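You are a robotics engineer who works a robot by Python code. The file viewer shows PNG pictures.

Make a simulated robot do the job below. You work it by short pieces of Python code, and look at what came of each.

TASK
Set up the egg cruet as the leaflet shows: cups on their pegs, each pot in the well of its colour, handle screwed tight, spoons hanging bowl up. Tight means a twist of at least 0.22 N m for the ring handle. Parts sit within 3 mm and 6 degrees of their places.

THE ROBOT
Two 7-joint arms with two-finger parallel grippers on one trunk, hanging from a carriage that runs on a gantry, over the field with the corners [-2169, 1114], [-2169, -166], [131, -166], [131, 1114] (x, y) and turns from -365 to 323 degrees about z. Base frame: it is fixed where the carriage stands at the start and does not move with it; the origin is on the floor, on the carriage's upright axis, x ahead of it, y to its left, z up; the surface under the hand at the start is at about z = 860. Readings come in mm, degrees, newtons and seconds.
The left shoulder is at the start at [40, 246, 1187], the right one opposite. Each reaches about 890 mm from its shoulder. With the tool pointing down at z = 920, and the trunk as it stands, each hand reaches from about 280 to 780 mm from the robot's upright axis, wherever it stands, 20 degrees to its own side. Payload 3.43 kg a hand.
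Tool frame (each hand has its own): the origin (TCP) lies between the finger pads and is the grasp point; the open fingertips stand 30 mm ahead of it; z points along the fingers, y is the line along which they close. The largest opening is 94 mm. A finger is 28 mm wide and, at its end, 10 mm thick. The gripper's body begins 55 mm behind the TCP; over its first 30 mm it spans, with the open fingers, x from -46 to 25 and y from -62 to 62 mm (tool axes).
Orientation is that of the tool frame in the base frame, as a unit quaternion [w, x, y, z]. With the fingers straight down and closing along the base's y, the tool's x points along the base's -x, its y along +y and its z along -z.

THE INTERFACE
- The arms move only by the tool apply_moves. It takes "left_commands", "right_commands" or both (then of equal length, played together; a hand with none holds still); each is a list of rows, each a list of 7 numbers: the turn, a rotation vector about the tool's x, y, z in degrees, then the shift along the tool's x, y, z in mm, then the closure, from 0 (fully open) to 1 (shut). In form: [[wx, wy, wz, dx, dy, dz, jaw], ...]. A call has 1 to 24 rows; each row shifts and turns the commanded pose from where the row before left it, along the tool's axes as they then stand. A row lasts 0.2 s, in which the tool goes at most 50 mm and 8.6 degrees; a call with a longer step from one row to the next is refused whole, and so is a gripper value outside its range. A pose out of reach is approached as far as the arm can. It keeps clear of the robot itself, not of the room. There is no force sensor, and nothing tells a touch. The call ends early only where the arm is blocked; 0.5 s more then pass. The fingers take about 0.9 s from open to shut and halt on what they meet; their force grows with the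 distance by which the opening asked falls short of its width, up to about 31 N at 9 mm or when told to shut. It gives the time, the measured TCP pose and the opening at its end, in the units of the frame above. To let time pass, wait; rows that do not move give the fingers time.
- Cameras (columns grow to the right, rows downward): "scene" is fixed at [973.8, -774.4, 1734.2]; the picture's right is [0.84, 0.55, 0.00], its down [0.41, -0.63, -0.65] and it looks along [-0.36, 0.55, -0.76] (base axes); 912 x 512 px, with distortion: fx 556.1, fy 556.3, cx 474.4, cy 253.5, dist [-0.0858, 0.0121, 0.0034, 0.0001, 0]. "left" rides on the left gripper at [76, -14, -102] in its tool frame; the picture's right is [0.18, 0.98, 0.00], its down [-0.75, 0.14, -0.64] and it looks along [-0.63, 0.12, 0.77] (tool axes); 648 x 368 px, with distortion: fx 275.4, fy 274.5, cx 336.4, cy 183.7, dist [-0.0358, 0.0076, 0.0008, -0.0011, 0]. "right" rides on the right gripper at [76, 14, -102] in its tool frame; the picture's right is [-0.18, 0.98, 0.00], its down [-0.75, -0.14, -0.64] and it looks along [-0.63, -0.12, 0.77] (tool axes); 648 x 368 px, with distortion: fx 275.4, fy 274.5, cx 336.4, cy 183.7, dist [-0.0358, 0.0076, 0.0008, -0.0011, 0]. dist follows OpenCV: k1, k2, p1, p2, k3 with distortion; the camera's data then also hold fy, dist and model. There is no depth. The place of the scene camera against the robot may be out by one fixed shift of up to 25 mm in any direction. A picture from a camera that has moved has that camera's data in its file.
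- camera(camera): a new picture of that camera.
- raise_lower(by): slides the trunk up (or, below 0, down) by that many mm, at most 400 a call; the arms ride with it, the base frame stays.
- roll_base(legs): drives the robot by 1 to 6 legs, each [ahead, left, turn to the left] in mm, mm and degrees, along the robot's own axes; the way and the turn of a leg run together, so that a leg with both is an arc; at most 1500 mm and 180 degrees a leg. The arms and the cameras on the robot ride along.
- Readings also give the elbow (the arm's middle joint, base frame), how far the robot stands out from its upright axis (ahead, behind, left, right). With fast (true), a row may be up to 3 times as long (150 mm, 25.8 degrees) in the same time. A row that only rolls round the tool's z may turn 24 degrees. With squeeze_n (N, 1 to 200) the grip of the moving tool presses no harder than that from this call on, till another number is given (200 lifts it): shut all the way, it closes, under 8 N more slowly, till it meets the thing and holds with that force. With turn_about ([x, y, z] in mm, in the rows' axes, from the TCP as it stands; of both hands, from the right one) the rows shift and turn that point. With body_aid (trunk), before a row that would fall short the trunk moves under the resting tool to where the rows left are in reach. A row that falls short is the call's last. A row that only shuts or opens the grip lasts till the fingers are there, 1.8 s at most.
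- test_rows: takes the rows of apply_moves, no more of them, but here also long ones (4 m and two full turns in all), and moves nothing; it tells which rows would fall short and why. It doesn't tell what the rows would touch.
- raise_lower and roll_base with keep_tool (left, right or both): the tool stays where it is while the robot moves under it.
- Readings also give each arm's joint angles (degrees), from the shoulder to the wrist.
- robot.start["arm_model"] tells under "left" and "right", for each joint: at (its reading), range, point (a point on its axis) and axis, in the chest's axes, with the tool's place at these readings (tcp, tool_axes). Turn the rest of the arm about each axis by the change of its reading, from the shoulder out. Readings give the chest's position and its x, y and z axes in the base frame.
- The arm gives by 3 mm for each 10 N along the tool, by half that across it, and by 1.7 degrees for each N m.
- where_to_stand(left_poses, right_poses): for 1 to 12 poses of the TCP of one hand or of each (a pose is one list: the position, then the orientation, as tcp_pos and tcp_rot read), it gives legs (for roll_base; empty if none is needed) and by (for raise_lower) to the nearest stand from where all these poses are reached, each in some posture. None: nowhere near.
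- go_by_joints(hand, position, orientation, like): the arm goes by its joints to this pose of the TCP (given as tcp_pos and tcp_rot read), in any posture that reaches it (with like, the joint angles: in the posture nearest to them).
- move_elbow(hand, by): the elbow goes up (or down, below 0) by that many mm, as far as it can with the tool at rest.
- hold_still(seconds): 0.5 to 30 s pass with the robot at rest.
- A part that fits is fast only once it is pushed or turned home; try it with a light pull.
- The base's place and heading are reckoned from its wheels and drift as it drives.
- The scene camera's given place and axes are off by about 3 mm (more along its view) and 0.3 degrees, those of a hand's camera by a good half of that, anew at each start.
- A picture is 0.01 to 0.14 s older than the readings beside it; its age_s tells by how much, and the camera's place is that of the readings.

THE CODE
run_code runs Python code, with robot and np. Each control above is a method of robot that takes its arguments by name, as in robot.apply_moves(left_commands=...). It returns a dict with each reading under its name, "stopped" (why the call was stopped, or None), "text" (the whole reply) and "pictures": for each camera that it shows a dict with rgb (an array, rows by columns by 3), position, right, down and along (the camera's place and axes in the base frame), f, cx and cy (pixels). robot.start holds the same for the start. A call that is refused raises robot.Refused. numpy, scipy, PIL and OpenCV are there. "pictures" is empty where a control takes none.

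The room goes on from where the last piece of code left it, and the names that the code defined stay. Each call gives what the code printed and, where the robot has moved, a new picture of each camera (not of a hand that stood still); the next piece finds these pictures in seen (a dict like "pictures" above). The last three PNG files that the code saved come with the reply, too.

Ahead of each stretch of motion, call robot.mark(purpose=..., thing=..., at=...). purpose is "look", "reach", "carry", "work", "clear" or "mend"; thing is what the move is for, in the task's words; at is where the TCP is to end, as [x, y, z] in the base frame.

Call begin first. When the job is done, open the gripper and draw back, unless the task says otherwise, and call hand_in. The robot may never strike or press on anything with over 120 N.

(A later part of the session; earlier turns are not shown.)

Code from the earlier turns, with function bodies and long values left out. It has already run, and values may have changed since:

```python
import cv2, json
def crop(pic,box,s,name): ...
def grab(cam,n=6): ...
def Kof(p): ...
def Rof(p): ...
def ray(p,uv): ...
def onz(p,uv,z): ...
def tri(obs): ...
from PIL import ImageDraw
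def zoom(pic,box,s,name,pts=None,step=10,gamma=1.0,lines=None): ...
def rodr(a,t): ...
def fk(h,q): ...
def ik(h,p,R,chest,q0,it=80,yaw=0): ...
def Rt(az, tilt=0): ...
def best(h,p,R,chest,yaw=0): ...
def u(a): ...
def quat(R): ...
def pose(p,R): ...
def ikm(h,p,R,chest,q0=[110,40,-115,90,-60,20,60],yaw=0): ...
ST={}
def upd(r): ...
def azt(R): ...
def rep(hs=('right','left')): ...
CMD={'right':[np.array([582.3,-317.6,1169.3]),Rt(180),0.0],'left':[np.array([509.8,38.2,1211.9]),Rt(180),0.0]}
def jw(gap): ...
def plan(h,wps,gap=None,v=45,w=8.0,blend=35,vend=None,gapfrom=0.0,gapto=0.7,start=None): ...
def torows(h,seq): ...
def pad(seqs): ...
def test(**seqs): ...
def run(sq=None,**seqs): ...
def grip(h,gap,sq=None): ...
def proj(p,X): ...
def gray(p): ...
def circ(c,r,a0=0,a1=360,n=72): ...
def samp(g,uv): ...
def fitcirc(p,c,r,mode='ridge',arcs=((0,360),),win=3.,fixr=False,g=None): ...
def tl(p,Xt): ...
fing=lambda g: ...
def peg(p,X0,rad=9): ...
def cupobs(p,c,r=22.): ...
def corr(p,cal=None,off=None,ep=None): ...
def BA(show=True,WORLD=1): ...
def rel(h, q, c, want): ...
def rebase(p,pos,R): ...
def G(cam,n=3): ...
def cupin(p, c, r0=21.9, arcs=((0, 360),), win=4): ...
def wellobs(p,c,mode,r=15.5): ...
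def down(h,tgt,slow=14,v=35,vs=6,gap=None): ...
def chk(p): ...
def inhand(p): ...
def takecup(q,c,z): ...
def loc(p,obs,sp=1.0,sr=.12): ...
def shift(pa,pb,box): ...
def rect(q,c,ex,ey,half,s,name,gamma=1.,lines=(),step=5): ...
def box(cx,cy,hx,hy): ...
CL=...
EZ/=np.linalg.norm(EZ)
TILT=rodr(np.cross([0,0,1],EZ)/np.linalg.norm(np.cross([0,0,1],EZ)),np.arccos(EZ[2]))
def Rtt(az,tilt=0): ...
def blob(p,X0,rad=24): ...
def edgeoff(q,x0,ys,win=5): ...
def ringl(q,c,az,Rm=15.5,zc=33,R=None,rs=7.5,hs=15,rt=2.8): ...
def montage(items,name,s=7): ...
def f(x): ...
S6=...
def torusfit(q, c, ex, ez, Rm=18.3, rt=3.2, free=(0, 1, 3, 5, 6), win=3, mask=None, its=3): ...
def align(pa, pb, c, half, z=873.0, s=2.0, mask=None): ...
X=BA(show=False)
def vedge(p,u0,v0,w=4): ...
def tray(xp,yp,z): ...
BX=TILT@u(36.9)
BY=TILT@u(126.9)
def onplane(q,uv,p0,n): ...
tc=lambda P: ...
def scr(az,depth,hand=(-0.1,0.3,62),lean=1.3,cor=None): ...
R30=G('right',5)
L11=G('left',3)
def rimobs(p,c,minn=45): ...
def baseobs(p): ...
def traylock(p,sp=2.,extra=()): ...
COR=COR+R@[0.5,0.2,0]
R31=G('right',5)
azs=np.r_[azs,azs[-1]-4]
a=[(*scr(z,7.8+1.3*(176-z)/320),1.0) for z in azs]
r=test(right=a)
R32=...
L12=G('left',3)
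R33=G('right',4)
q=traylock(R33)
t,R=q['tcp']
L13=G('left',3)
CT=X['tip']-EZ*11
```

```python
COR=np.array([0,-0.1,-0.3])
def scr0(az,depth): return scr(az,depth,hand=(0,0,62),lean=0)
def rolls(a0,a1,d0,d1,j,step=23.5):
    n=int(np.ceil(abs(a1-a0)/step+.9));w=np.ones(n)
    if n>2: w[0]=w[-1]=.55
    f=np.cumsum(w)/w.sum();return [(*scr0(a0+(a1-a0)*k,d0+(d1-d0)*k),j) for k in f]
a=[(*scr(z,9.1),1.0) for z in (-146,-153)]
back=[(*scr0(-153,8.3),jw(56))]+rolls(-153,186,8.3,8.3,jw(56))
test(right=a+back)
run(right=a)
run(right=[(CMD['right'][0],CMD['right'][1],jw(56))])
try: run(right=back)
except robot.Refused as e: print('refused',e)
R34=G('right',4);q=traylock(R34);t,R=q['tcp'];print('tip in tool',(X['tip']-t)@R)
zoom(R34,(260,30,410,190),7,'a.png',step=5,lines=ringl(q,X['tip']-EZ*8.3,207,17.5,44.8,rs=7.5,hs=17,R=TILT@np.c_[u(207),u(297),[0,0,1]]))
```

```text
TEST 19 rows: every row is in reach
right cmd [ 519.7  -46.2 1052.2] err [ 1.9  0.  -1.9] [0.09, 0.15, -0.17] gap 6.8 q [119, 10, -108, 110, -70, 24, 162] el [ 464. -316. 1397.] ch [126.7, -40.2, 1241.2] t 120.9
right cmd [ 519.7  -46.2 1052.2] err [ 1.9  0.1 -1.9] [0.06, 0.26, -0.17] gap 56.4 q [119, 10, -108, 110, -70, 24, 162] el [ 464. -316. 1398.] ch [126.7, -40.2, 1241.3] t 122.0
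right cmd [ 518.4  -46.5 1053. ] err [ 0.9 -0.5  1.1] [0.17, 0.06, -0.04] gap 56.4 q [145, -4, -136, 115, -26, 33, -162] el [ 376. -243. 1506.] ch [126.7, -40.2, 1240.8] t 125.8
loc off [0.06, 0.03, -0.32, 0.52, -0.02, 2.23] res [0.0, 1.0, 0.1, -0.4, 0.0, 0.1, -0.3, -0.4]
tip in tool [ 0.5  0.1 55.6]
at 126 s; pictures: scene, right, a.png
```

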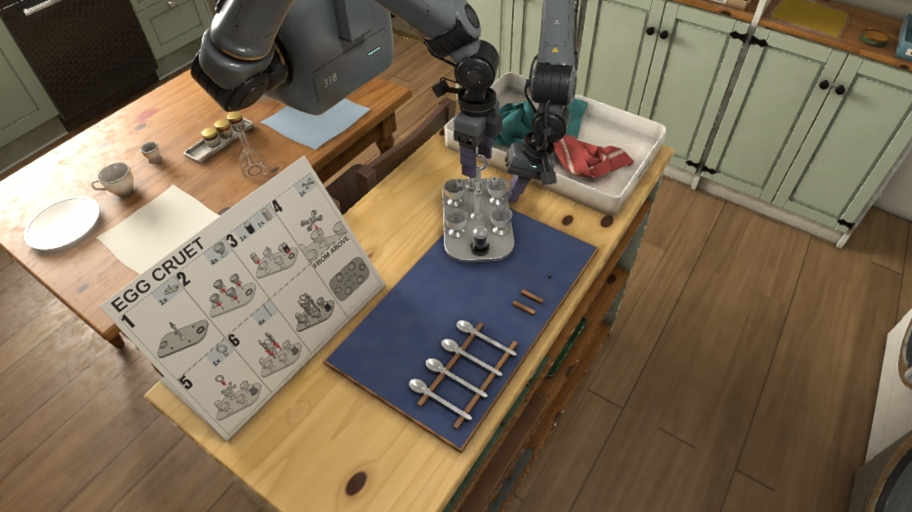

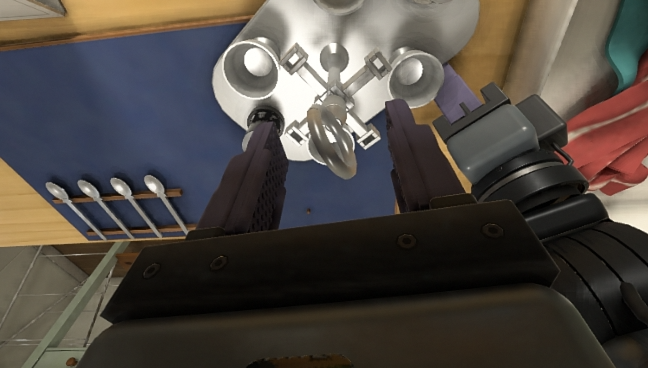

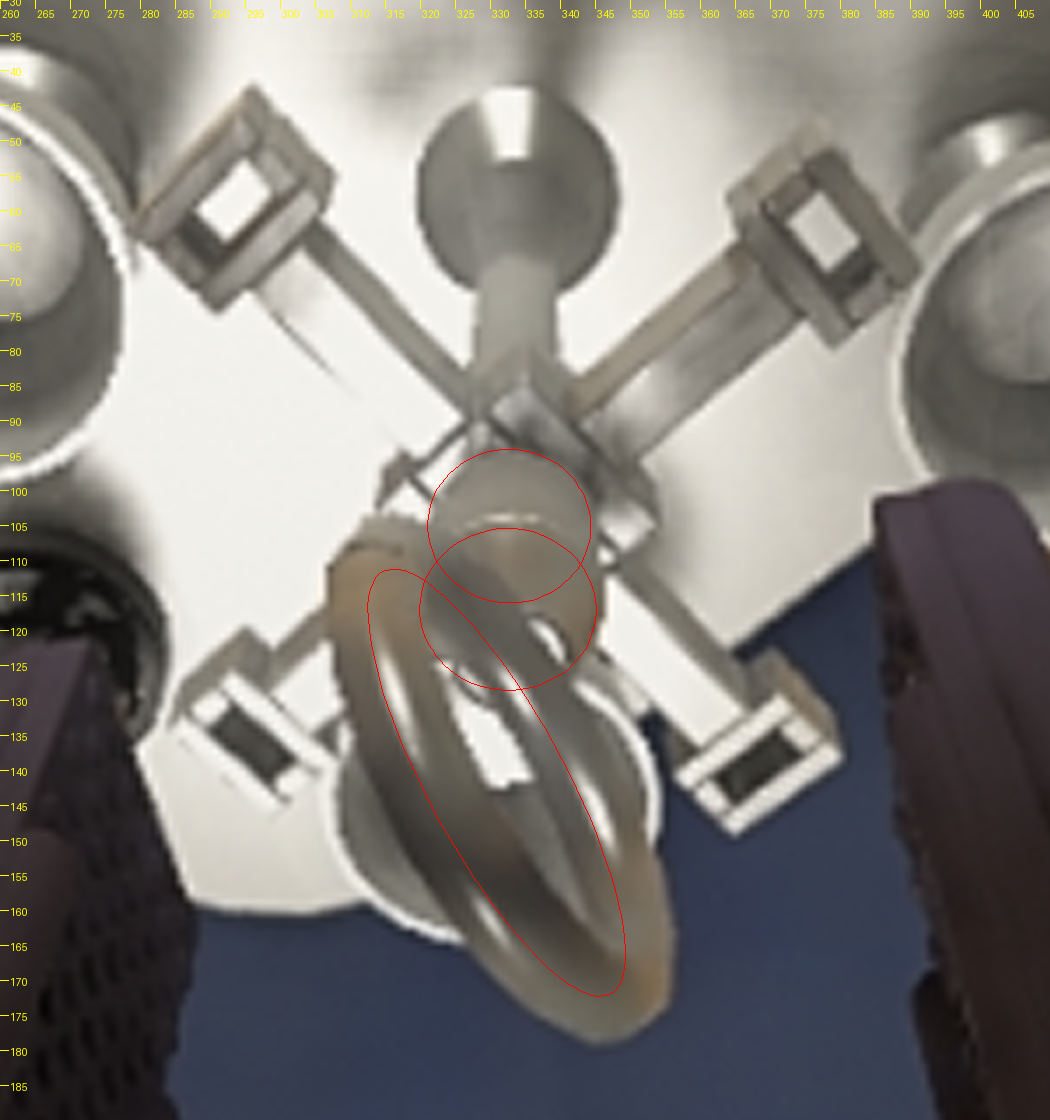

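```python
grip('right',0,sq=9)
if ST['r']['right_finger_gap']<8:
    a=rolls(186,-157,8.5,9.8,1.0,step=18);test(right=a);run(right=a)
    R35=G('right',4);q=traylock(R35);t,R=q['tcp'];print('tip in tool',(X['tip']-t)@R)
    L14=G('left',3);print('tray in left cam',shift(L11,L14,(380,85,450,150)),shift(L11,L14,(510,0,580,70)))
    rect(corr(R33),CT,BX,BY,16,20,'a.png',lines=CL,step=2,gamma=.8);rect(q,CT,BX,BY,16,20,'b.png',lines=CL,step=2,gamma=.8)
```

```text
right cmd [ 518.4  -46.5 1053. ] err [ 0.5 -0.3  0.9] [-0.05, -0.07, 0.07] gap 6.6 q [145, -4, -136, 115, -26, 33, -161] el [ 376. -239. 1507.] ch [126.7, -40.2, 1240.8] t 129.7
TEST 20 rows: every row is in reach
right cmd [ 518.4  -46.6 1051.5] err [0.3 0.6 0.9] [-0.11, 0.14, -0.52] gap 6.6 q [117, 11, -106, 110, -72, 21, 166] el [ 468. -321. 1388.] ch [126.6, -40.3, 1241.0] t 134.2
loc off [0.05, 0.04, -0.36, -0.07, -0.73, 2.09] res [-0.1, 1.6, 0.2, -0.3, -0.2, -0.4]
tip in tool [-0.4  0.7 54. ]
tray in left cam [-0.46, 0.49, 1.0] [-0.63, 0.58, 0.99]
at 134 s; pictures: scene, right, a.png, b.png
```

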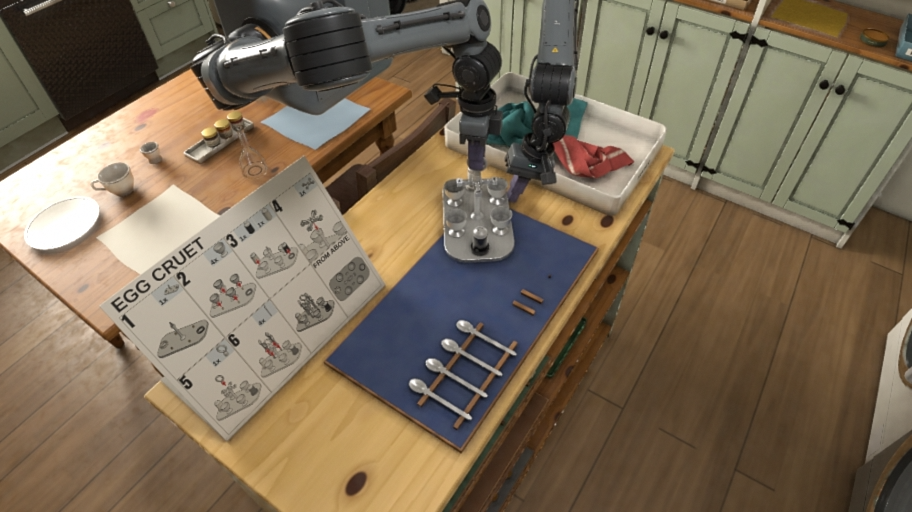

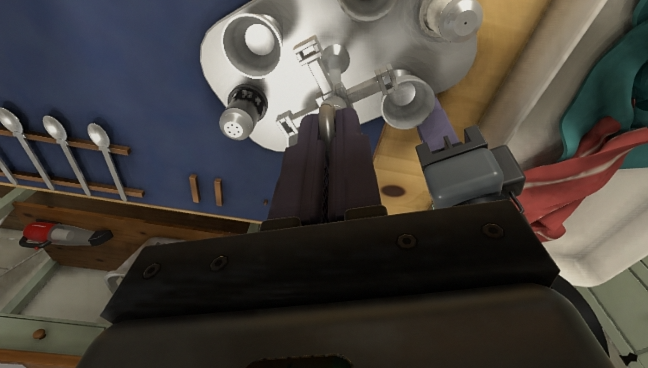

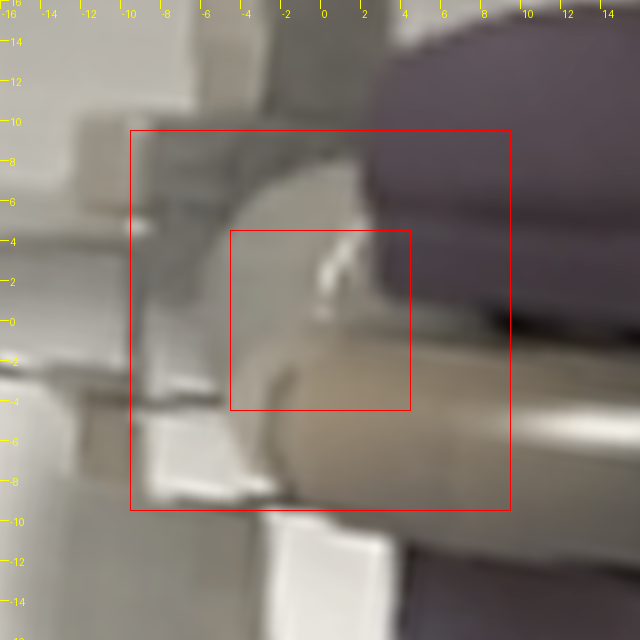

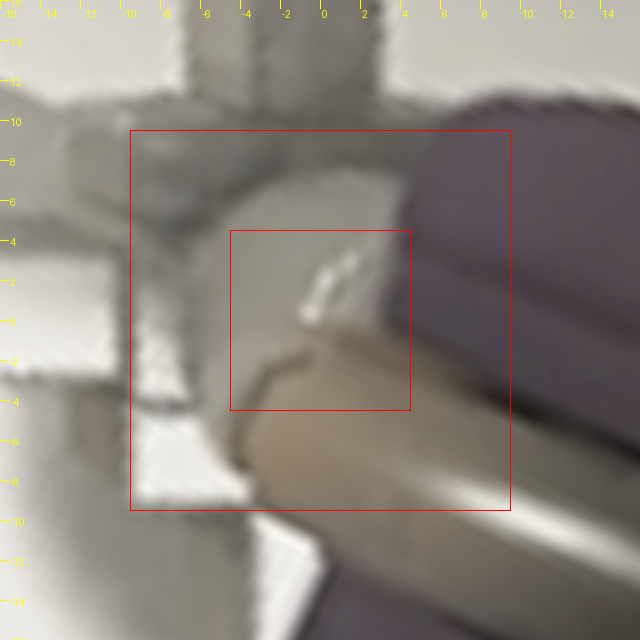

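```python
run(right=[(CMD['right'][0],CMD['right'][1],jw(56))])
run(right=rolls(-157,186,9.8,10.2,jw(56)))
R36=G('right',4);q=traylock(R36);t,R=q['tcp'];print('tip in tool',(X['tip']-t)@R)
zoom(R36,(260,30,410,190),6,'a.png',step=5,lines=ringl(q,X['tip']-EZ*9.6,203,17.5,44.8,rs=7.5,hs=17,R=TILT@np.c_[u(203),u(293),[0,0,1]]))
grip('right',0,sq=9)
AZ=186;DEP=10.2
def turn(da,step=18):
    global AZ,DEP
    d1=DEP+1.25*da/360;n=int(np.ceil(da/step));run(right=[(*scr0(AZ-da*k/n,DEP+(d1-DEP)*k/n),1.0) for k in range(1,n+1)]);AZ-=da;DEP=d1
    return ST['r']['right_finger_gap']
g=ST['r']['right_finger_gap']
for da in (72,54,54,54,54,54):
    if g>7.1: break
    g=turn(da)
print(AZ,g)
R37=G('right',4);q=traylock(R37);t,R=q['tcp'];print('tip in tool',(X['tip']-t)@R)
L15=G('left',3);print('tray in left cam',shift(L11,L15,(380,85,450,150)),shift(L11,L15,(510,0,580,70)))
zoom(R37,(260,30,410,190),6,'b.png',step=5);rect(q,CT,BX,BY,16,20,'c.png',lines=CL,step=2,gamma=.8)
```

```text
right cmd [ 518.4  -46.6 1051.5] err [ 1.   0.1 -0.2] [0.16, -0.04, -0.15] gap 56.1 q [117, 11, -106, 111, -72, 21, 166] el [ 468. -325. 1388.] ch [126.7, -40.2, 1240.9] t 135.3
right cmd [ 518.4  -46.6 1051.1] err [ 1.7 -1.4  0.8] [-0.18, 0.15, 0.07] gap 56.1 q [144, -3, -134, 115, -29, 32, -163] el [ 385. -245. 1499.] ch [126.7, -40.3, 1241.4] t 139.0
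loc off [0.01, 0.04, -0.16, 0.63, -0.55, 2.02] res [0.1, 0.7, 0.1, -0.2, 0.1, 0.1, -0.4, -0.4]
tip in tool [ 0.5  0.7 53.5]
right cmd [ 518.4  -46.6 1051.1] err [ 1.4 -1.1  0.4] [-0.17, 0.04, -0.16] gap 6.8 q [143, -3, -134, 115, -30, 32, -162] el [ 385. -250. 1500.] ch [126.7, -40.2, 1241.4] t 142.9
right cmd [ 518.4  -46.6 1050.9] err [ 1.7 -0.2 -0.2] [-0.01, 0.17, -0.33] gap 6.6 q [136, 3, -126, 114, -44, 30, -95] el [ 414. -276. 1470.] ch [126.7, -40.2, 1241.0] t 144.2
right cmd [ 518.4  -46.6 1050.7] err [ 1.5 -0.5 -0.1] [-0.16, -0.11, -0.16] gap 6.6 q [131, 6, -121, 113, -52, 28, -44] el [ 434. -294. 1453.] ch [127.0, -40.4, 1241.1] t 145.8
right cmd [ 518.4  -46.6 1050.5] err [ 0.5 -1.4  0.7] [0.06, 0.05, -0.5] gap 6.6 q [125, 8, -115, 112, -60, 25, 7] el [ 450. -309. 1426.] ch [127.0, -40.4, 1241.0] t 146.9
right cmd [ 518.4  -46.6 1050.3] err [ 1.9 -1.7 -0.6] [0.02, 0.21, -0.41] gap 6.6 q [121, 10, -110, 111, -67, 23, 59] el [ 466. -318. 1407.] ch [126.9, -40.5, 1241.4] t 148.0
right cmd [ 518.4  -46.6 1050.1] err [ 1.9 -1.6 -0.6] [0.02, 0.24, -0.5] gap 6.6 q [119, 11, -108, 111, -69, 22, 112] el [ 468. -317. 1398.] ch [126.9, -40.4, 1241.2] t 149.0
right cmd [ 518.4  -46.6 1049.9] err [ 1.4 -1.3 -0.6] [-0.24, 0.22, -0.46] gap 6.6 q [117, 11, -105, 110, -72, 21, 166] el [ 474. -322. 1387.] ch [127.8, -40.0, 1242.7] t 149.9
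-156 6.6
loc off [0.03, 0.04, -0.31, -0.3, -0.61, 1.82] res [-0.0, 1.5, 0.2, -0.2, -0.3, -0.5]
tip in tool [-0.6  0.5 52.1]
tray in left cam [-0.29, 1.49, 1.0] [-1.04, 1.98, 0.98]
at 150 s; pictures: scene, a.png, b.png, c.png
```

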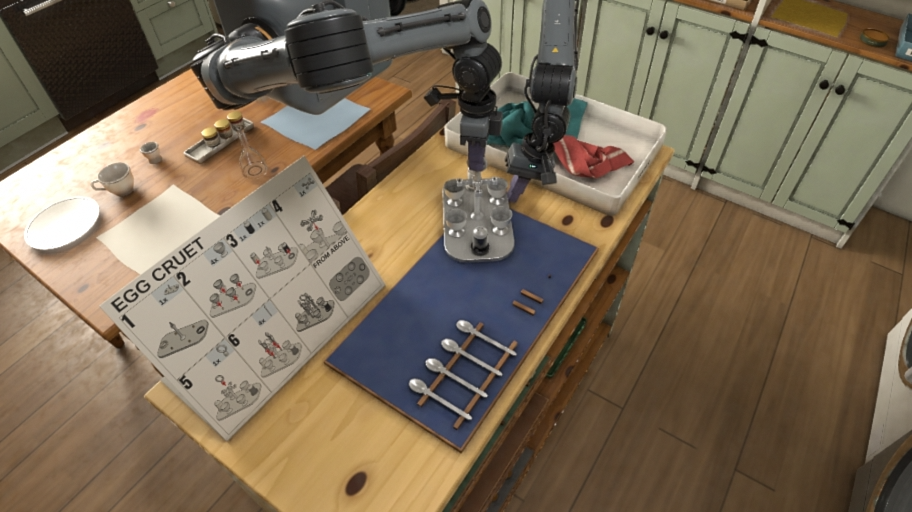

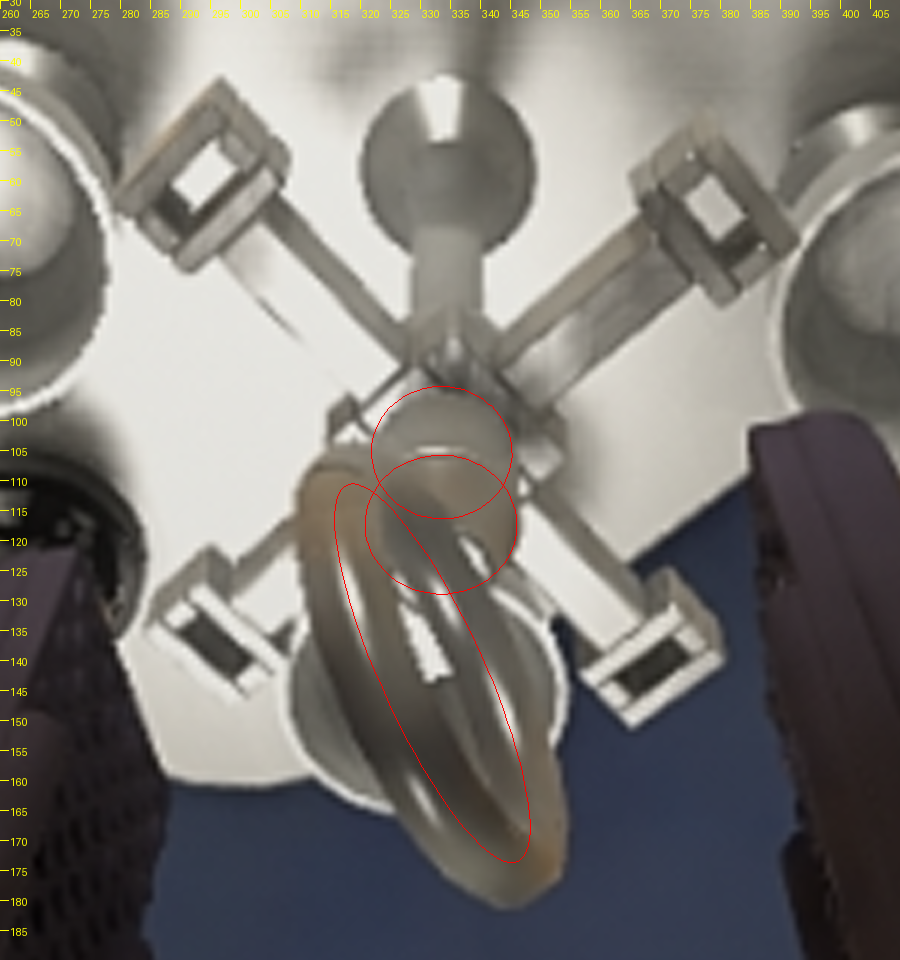

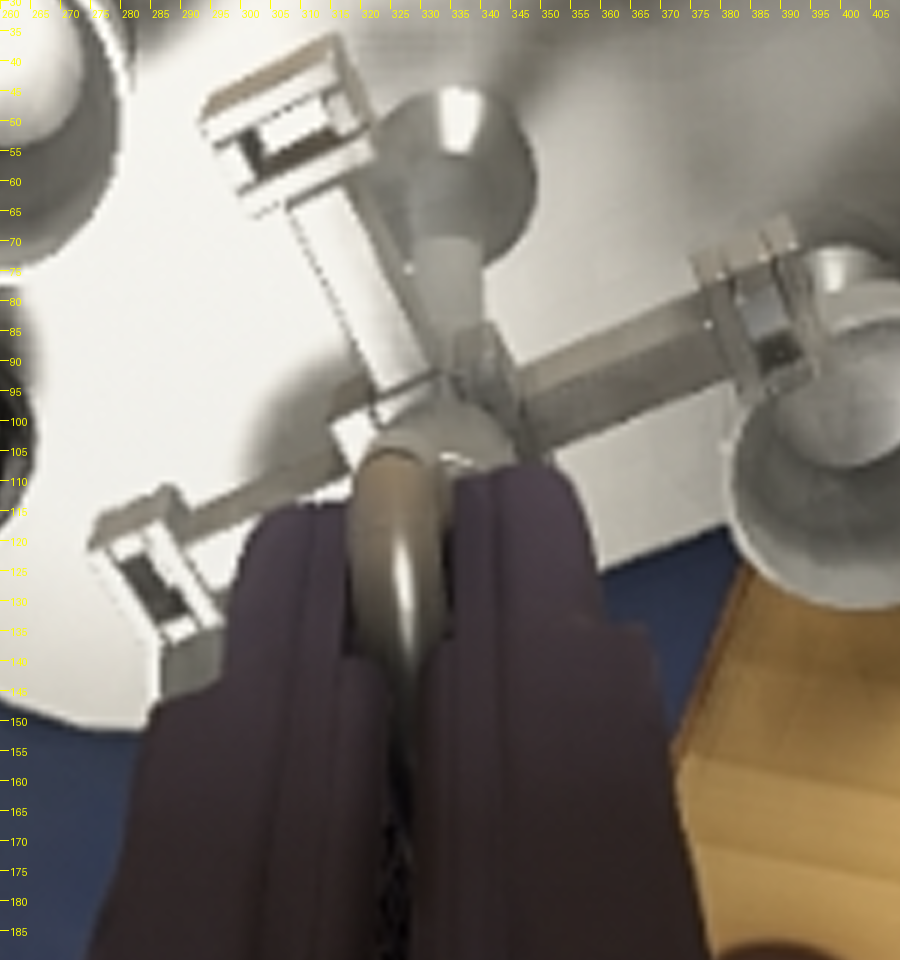

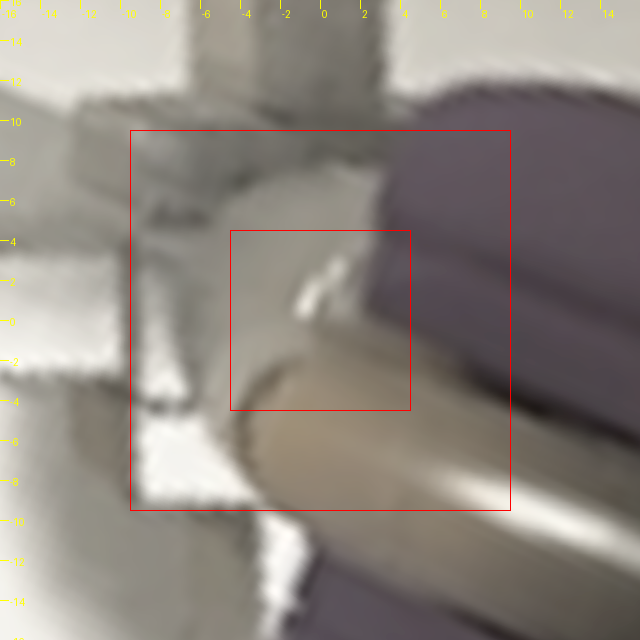

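```python
print(CMD, AZ, DEP)
print({k:(np.round(v,1) if isinstance(v,np.ndarray) else v) for k,v in X.items()})
print(ST.keys() if isinstance(ST,dict) else ST)
from PIL import Image
for c in ['scene','left','right']:
    p=robot.camera(camera=c)['pictures'][c]
    Image.fromarray(p['rgb']).save(f'/tmp/now_{c}.png')
```

```text
{'right': [array([ 518.4,  -46.6, 1049.9]), array([[-0.9, -0.4,  0. ],
       [-0.4,  0.9, -0. ],
       [-0. , -0. , -1. ]]), 1.0], 'left': [array([554.7,  58.1, 899.4]), array([[ 0.6, -0.8, -0.3],
       [-0.8, -0.6, -0.2],
       [ 0. ,  0.3, -0.9]]), np.float64(1.0)]} -156 11.3875
{'pA': array([454. , -38.8, 888.9]), 'pB': array([529.6,  17.6, 889.5]), 'pC': array([ 510. , -114.3,  890.6]), 'pD': array([585.5, -58.2, 891.1]), 's1': array([ 675.1, -300.7,  886.2]), 's2': array([ 675.5, -348.7,  885.5]), 's3': array([ 675.7, -396.6,  884.7]), 's4': array([ 675.9, -444.2,  884.7]), 'k1': array([683.5,  69.5, 863.2]), 'k2': array([758.5, 113.7, 863.6]), 'mc': array([ 482. , -494. ,  872.1]), 'c1': array([ 581. , -276.9,  922.9]), 'c2': array([ 524.4, -356.7,  922.8]), 'c3': array([ 537.6, -490. ,  923.1]), 'tip': array([519. , -47.1, 999.6]), 'car': array([ 724.8, -185.8,  892.1]), 'wW': array([459.9,  31.3, 892.2]), 'rail': array([ 677.8, -275.5,  881.1]), 'salt': array([726.3,  71. , 922. ]), 'k3': array([ 668.9, -624.8,  862.7]), 'pep': array([718.5,  10.4, 933.1]), 'corn': array([ 729.8, -105.6,  878.4]), 'cW': array([ 688.8, -185.7,  892.5]), 'cS': array([ 724.8, -221.4,  892.7]), 'cN': array([ 724.7, -149.6,  892. ]), 'cE': array([ 761. , -185.5,  892.3]), 'base': array([520. , -48.4, 885.3]), 'rD': array([584.9, -57.4, 934.6]), 'rB': array([527.9,  18.8, 932. ]), 'wB': array([ 578.5, -127.1,  896. ]), 'fc': array([775.4,  21.2, 873.9]), 'nE':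 array([ 747.6, -169.7,  882.3]), 'nW': array([ 701.7, -169.7,  881.8]), 'sE': array([ 747.8, -201.6,  882.3]), 'sW': array([ 701.9, -201.8,  882.1])}
dict_keys(['r', 'left', 'right'])
at 150 s; pictures: now_scene.png, now_left.png, now_right.png
```

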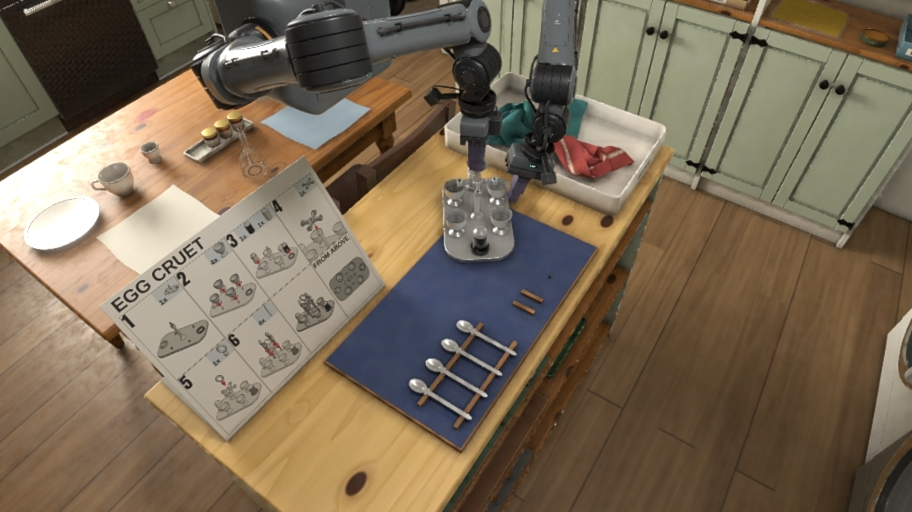

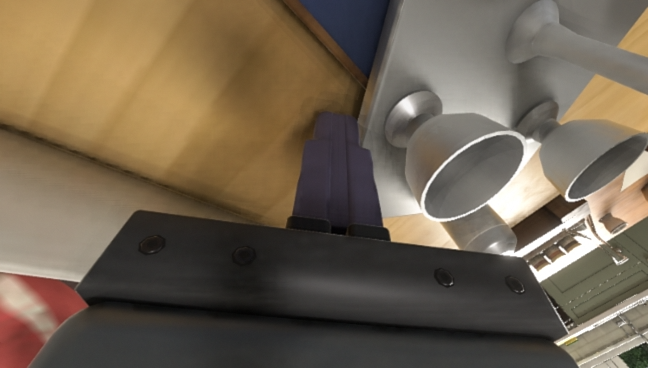

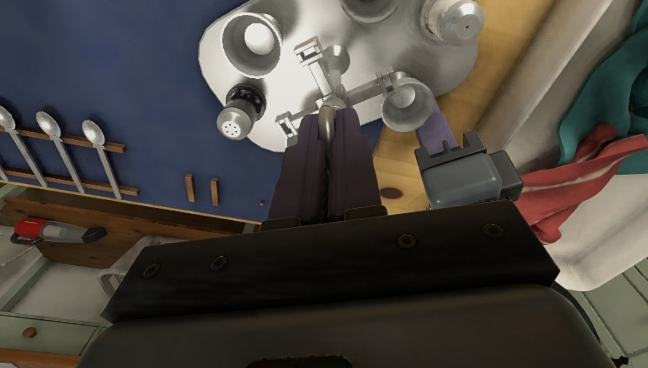

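```python
robot.mark(purpose='work',thing='ring handle',at=[float(v) for v in CMD['right'][0]])
run(right=[(CMD['right'][0],CMD['right'][1],jw(56))])
run(right=rolls(-156,186,DEP,DEP,jw(56)))
Rr4=G('right')
grip('right',0,sq=9);AZ=186
g=ST['r']['right_finger_gap'];print('gap after close',g)
while AZ>-150 and g<7.1:
    g=turn(min(54,AZ+156));print(AZ,g)
Lx=G('left');print('tray',shift(L11,Lx,(380,85,450,150)))
```

```text
right cmd [ 518.4  -46.6 1049.9] err [-0.7 -1.2  0.1] [-0.13, 0.24, 0.01] gap 56.3 q [117, 11, -105, 110, -72, 21, 165] el [ 473. -321. 1387.] ch [127.5, -39.8, 1242.6] t 151.1
right cmd [ 518.4  -46.6 1049.9] err [-0.3 -0.7 -0.6] [0.07, -0.18, 0.2] gap 56.3 q [144, -3, -134, 115, -29, 32, -163] el [ 385. -247. 1501.] ch [125.3, -41.9, 1240.6] t 154.7
right cmd [ 518.4  -46.6 1049.9] err [-0.1 -1.  -0.3] [-0.16, -0.08, -0.27] gap 6.9 q [144, -3, -134, 115, -29, 32, -162] el [ 385. -247. 1501.] ch [125.4, -42.1, 1240.6] t 158.7
gap after close 6.9
right cmd [ 518.4  -46.6 1049.7] err [ 0.2 -0.4 -0.2] [-0.23, -0.05, -0.31] gap 6.9 q [138, 1, -128, 114, -40, 31, -112] el [ 408. -271. 1480.] ch [125.2, -41.8, 1240.3] t 159.7
132 6.9
right cmd [ 518.4  -46.6 1049.6] err [-0.1 -0.5 -0.2] [-0.01, -0.08, -0.5] gap 6.9 q [133, 5, -122, 114, -49, 28, -61] el [ 429. -291. 1458.] ch [125.5, -41.8, 1240.9] t 160.8
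78 6.9
right cmd [ 518.4  -46.6 1049.4] err [ 0.5 -0.1  1.1] [0.01, 0.15, -0.35] gap 6.5 q [127, 8, -117, 112, -57, 26, -10] el [ 445. -304. 1435.] ch [125.7, -42.1, 1240.9] t 161.7
24 6.5
right cmd [ 518.4  -46.6 1049.2] err [ 1.3 -0.5 -0.2] [0.24, 0.19, -0.13] gap 6.5 q [122, 10, -111, 112, -65, 23, 41] el [ 461. -314. 1414.] ch [127.2, -40.7, 1241.1] t 162.7
-30 6.5
right cmd [ 518.4  -46.6 1049. ] err [ 1.6 -0.5 -0.3] [0.02, 0.05, -0.32] gap 6.5 q [118, 11, -107, 111, -71, 21, 94] el [ 469. -323. 1390.] ch [127.1, -40.8, 1240.9] t 163.7
-84 6.5
right cmd [ 518.4  -46.6 1048.8] err [ 1.  -0.3 -0.2] [-0.06, 0.11, -0.42] gap 6.5 q [118, 11, -107, 111, -70, 21, 148] el [ 469. -319. 1393.] ch [127.2, -40.8, 1240.9] t 164.7
-138 6.5
right cmd [ 518.4  -46.6 1048.7] err [ 0.7 -0.   0.1] [-0.11, 0.13, -0.46] gap 6.5 q [117, 11, -106, 111, -72, 20, 166] el [ 470. -325. 1386.] ch [127.1, -40.6, 1241.3] t 165.4
-156 6.5
tray [0.18, 0.81, 1.0]
at 165 s; pictures: scene
```

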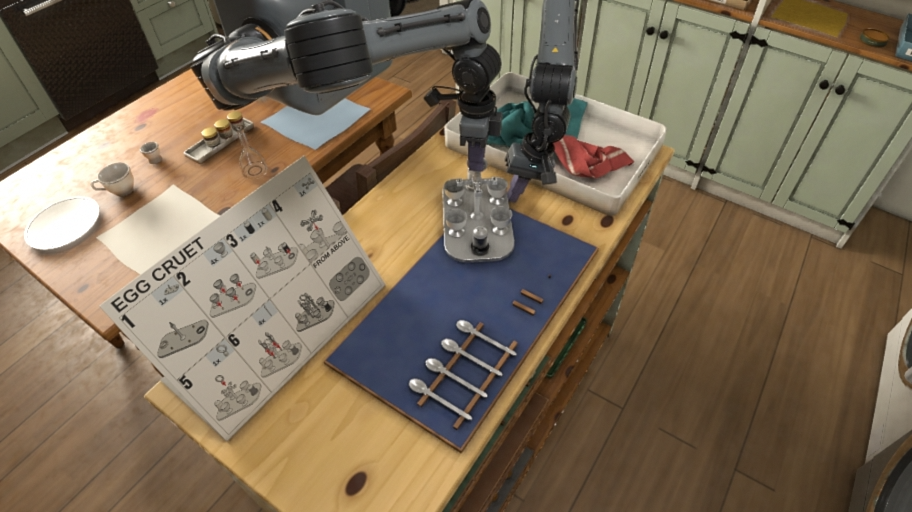

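```python
pics=[(k,v['cam'],np.round(v['tcp'][0],1).tolist() if 'tcp' in v else None,round(float(np.degrees(np.arctan2(v['tcp'][1][1,0],v['tcp'][1][0,0])))) if 'tcp' in v else None) for k,v in list(globals().items()) if isinstance(v,dict) and 'rgb' in v and 'cam' in v]
for p in pics[-25:]: print(p)
zoom(Rr4,(260,40,400,170),7,'a.png')
Rn=G('right');zoom(Rn,(260,40,400,170),7,'b.png')
Sn=G('scene',6);zoom(Sn,(435,140,525,270),7,'c.png')
```

```text
('R24', 'right', [519.3, -47.8, 1002.7], -53)
('R25', 'right', [766.0, -90.5, 980.0], -14)
('S6', 'scene', None, None)
('R26', 'right', [766.9, -91.3, 928.3], -14)
('R27', 'right', [766.9, -90.2, 928.3], -14)
('R28', 'right', [766.9, -90.2, 933.3], -14)
('R29', 'right', [518.0, -46.0, 1089.6], 176)
('L10', 'left', [559.9, 62.1, 899.4], -53)
('ql', 'left', [558.6, 62.9, 899.4], -53)
('R30', 'right', [520.0, -47.3, 1057.0], 176)
('L11', 'left', [554.7, 58.1, 899.4], -53)
('R31', 'right', [519.6, -47.1, 1053.5], 176)
('R32', 'right', [516.9, -46.8, 1052.5], 16)
('S7', 'scene', None, None)
('L12', 'left', [554.7, 58.1, 899.4], -53)
('R33', 'right', [519.5, -46.1, 1051.9], -139)
('L13', 'left', [554.7, 58.1, 899.4], -53)
('R34', 'right', [518.4, -46.5, 1053.0], -174)
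('R35', 'right', [518.4, -46.6, 1051.5], -157)
('L14', 'left', [554.7, 58.1, 899.4], -53)
('R36', 'right', [518.4, -46.6, 1051.1], -174)
('R37', 'right', [518.4, -46.6, 1049.9], -156)
('L15', 'left', [554.7, 58.1, 899.4], -53)
('Rr4', 'right', [518.4, -46.6, 1049.9], -174)
('Lx', 'left', [554.7, 58.1, 899.4], -53)
at 165 s; pictures: a.png, b.png, c.png
```

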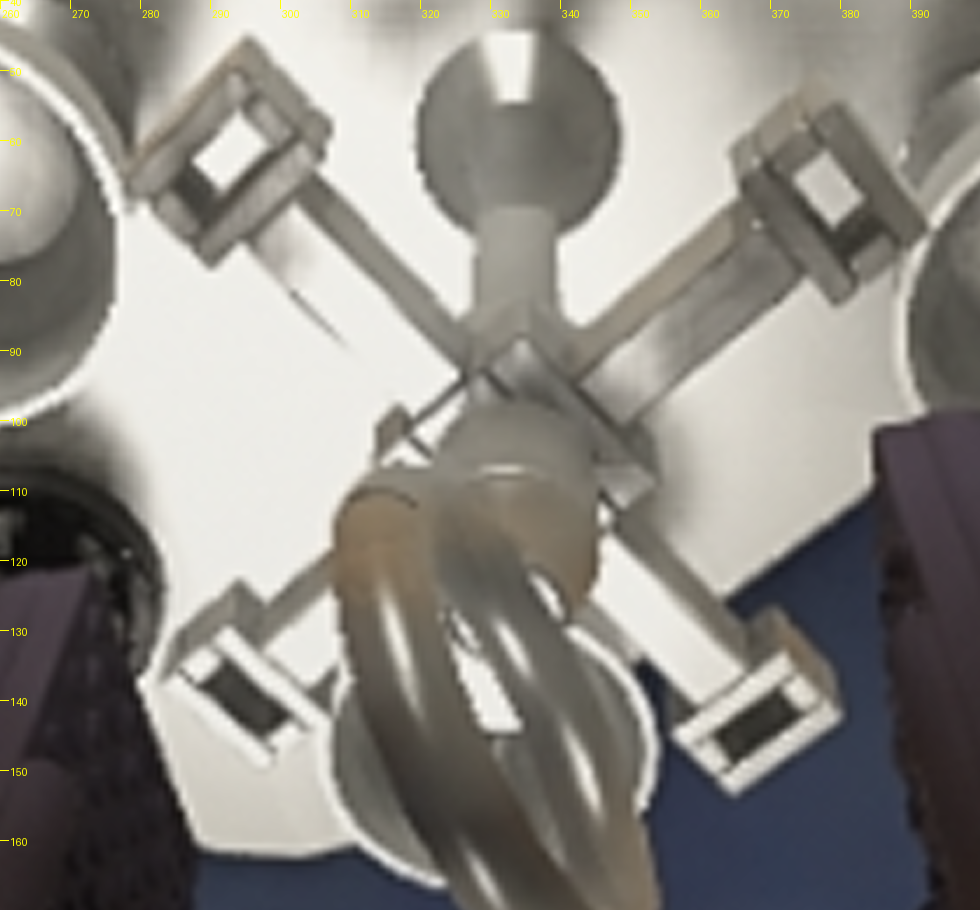

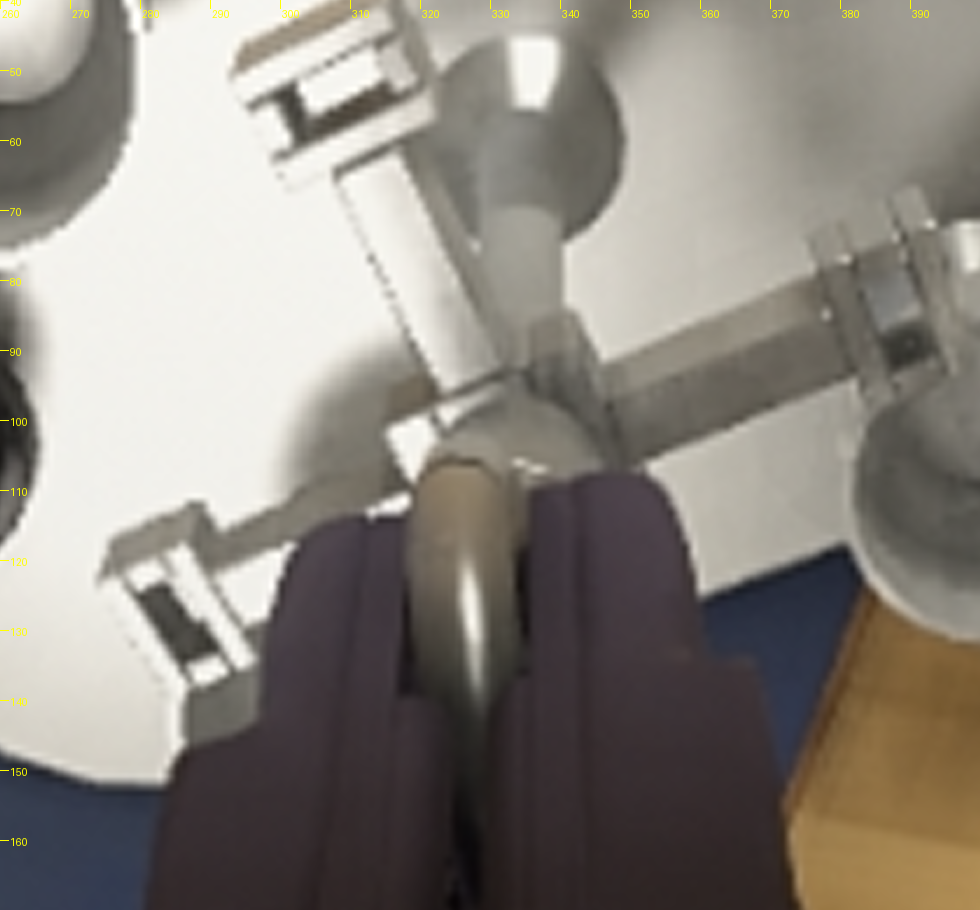

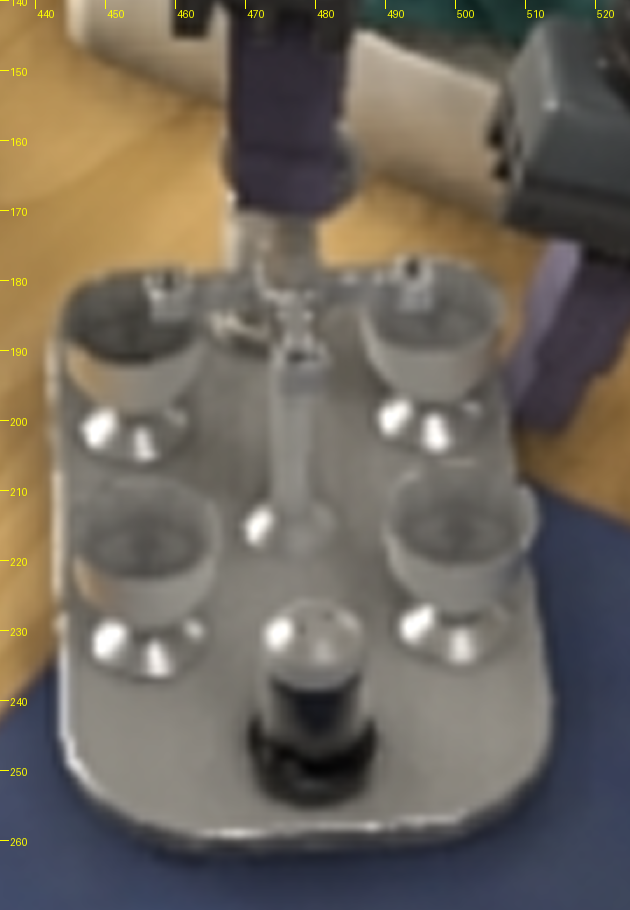

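```python
def al(ps,bx,view,name,s=10):
    ims=[]
    for p in ps:
        sh=shift(ps[0],p,bx);print(sh)
        v=(view[0]+sh[0],view[1]+sh[1],view[2]+sh[0],view[3]+sh[1])
        a=p['rgb'];M=np.array([[s,0,-v[0]*s],[0,s,-v[1]*s]],float)
        im=cv2.warpAffine(a,M,(int((view[2]-view[0])*s),int((view[3]-view[1])*s)),flags=cv2.INTER_CUBIC)
        ims.append(im)
    o=np.hstack(ims).astype(float);o=np.clip((o-60)/150*255,0,255).astype(np.uint8)
    o=Image.fromarray(o);d=ImageDraw.Draw(o)
    for y in range(0,o.height,5*s): 
        for x in range(0,o.width,40): d.line([(x,y),(x+4,y)],fill=(255,0,0))
    o.save(name)
al([R34,R36,Rr4],(300,72,375,92),(305,80,360,135),'a.png')
al([R35,R37,Rn],(300,65,375,92),(305,80,360,125),'b.png')
```

```text
[0.0, 0.0, 1.0]
[0.75, 1.48, 0.98]
[-0.06, 3.96, 0.98]
[0.0, 0.0, 1.0]
[0.18, 1.33, 0.98]
[-0.28, 1.91, 0.96]
at 165 s; pictures: a.png, b.png
```

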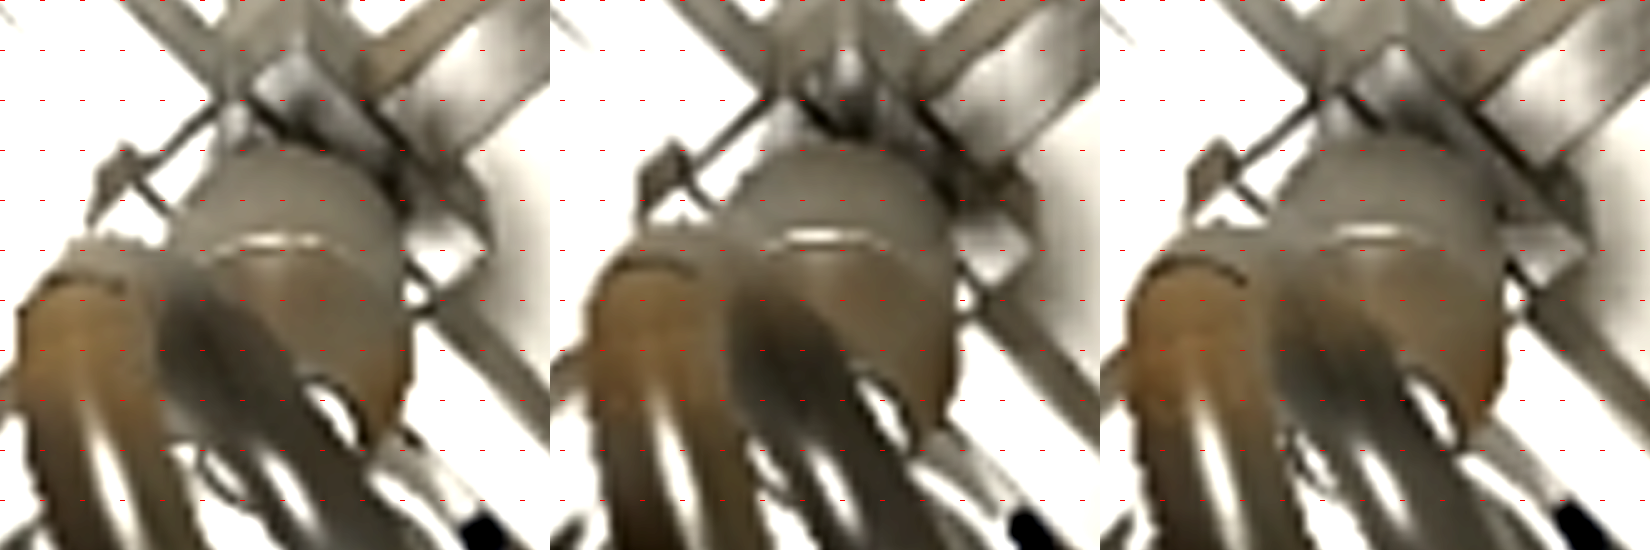

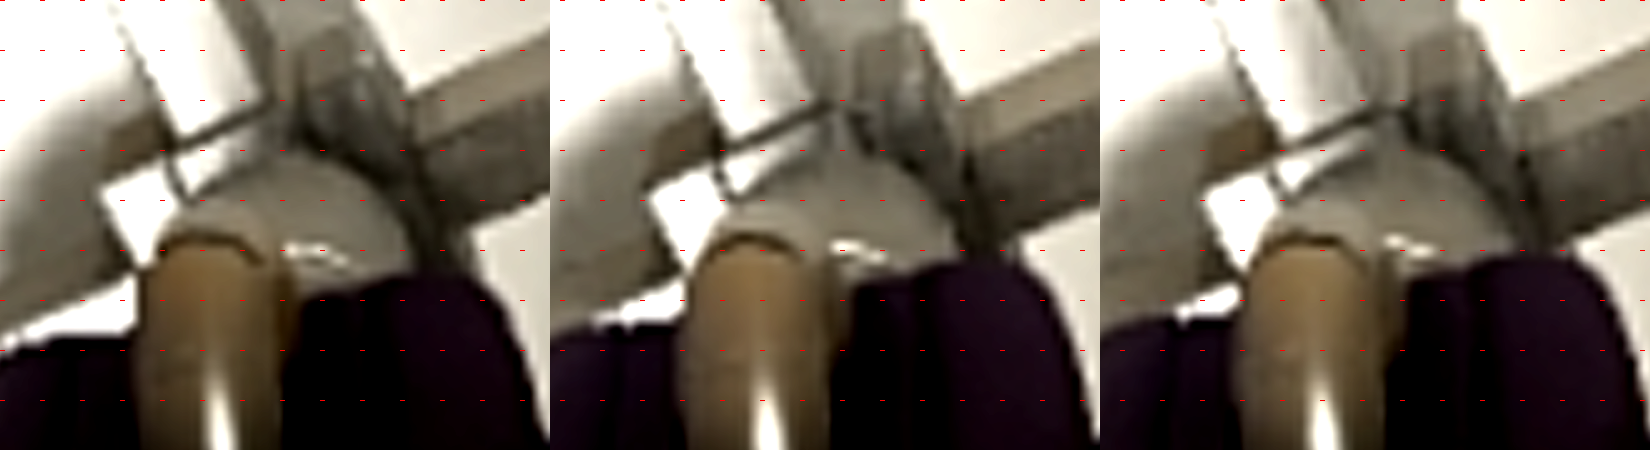

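```python
robot.mark(purpose='work',thing='ring handle',at=[float(v) for v in CMD['right'][0]])
run(right=[(CMD['right'][0],CMD['right'][1],jw(56))])
Ro4=G('right',5)
run(right=rolls(-156,186,DEP,11.3875,jw(56)));DEP=11.3875;AZ=186
Rr5=G('right',5)
al([R36,Rr4,Rr5],(300,72,375,92),(305,80,360,135),'a.png')
zoom(Ro4,(260,40,400,170),7,'b.png')
```

```text
right cmd [ 518.4  -46.6 1048.7] err [ 0.1  0.4 -0.5] [-0.02, 0.27, -0.46] gap 56.2 q [117, 11, -106, 111, -72, 20, 166] el [ 472. -319. 1387.] ch [126.9, -40.6, 1241.3] t 166.7
right cmd [ 518.4  -46.6 1049.9] err [ 0.2 -0.3 -1. ] [-0.06, 0.05, 0.07] gap 56.2 q [145, -4, -136, 115, -26, 33, -161] el [ 378. -239. 1500.] ch [126.9, -40.6, 1241.4] t 170.3
[0.0, 0.0, 1.0]
[-0.84, 2.44, 0.99]
[0.14, 2.62, 0.98]
at 170 s; pictures: scene, right, a.png, b.png
```

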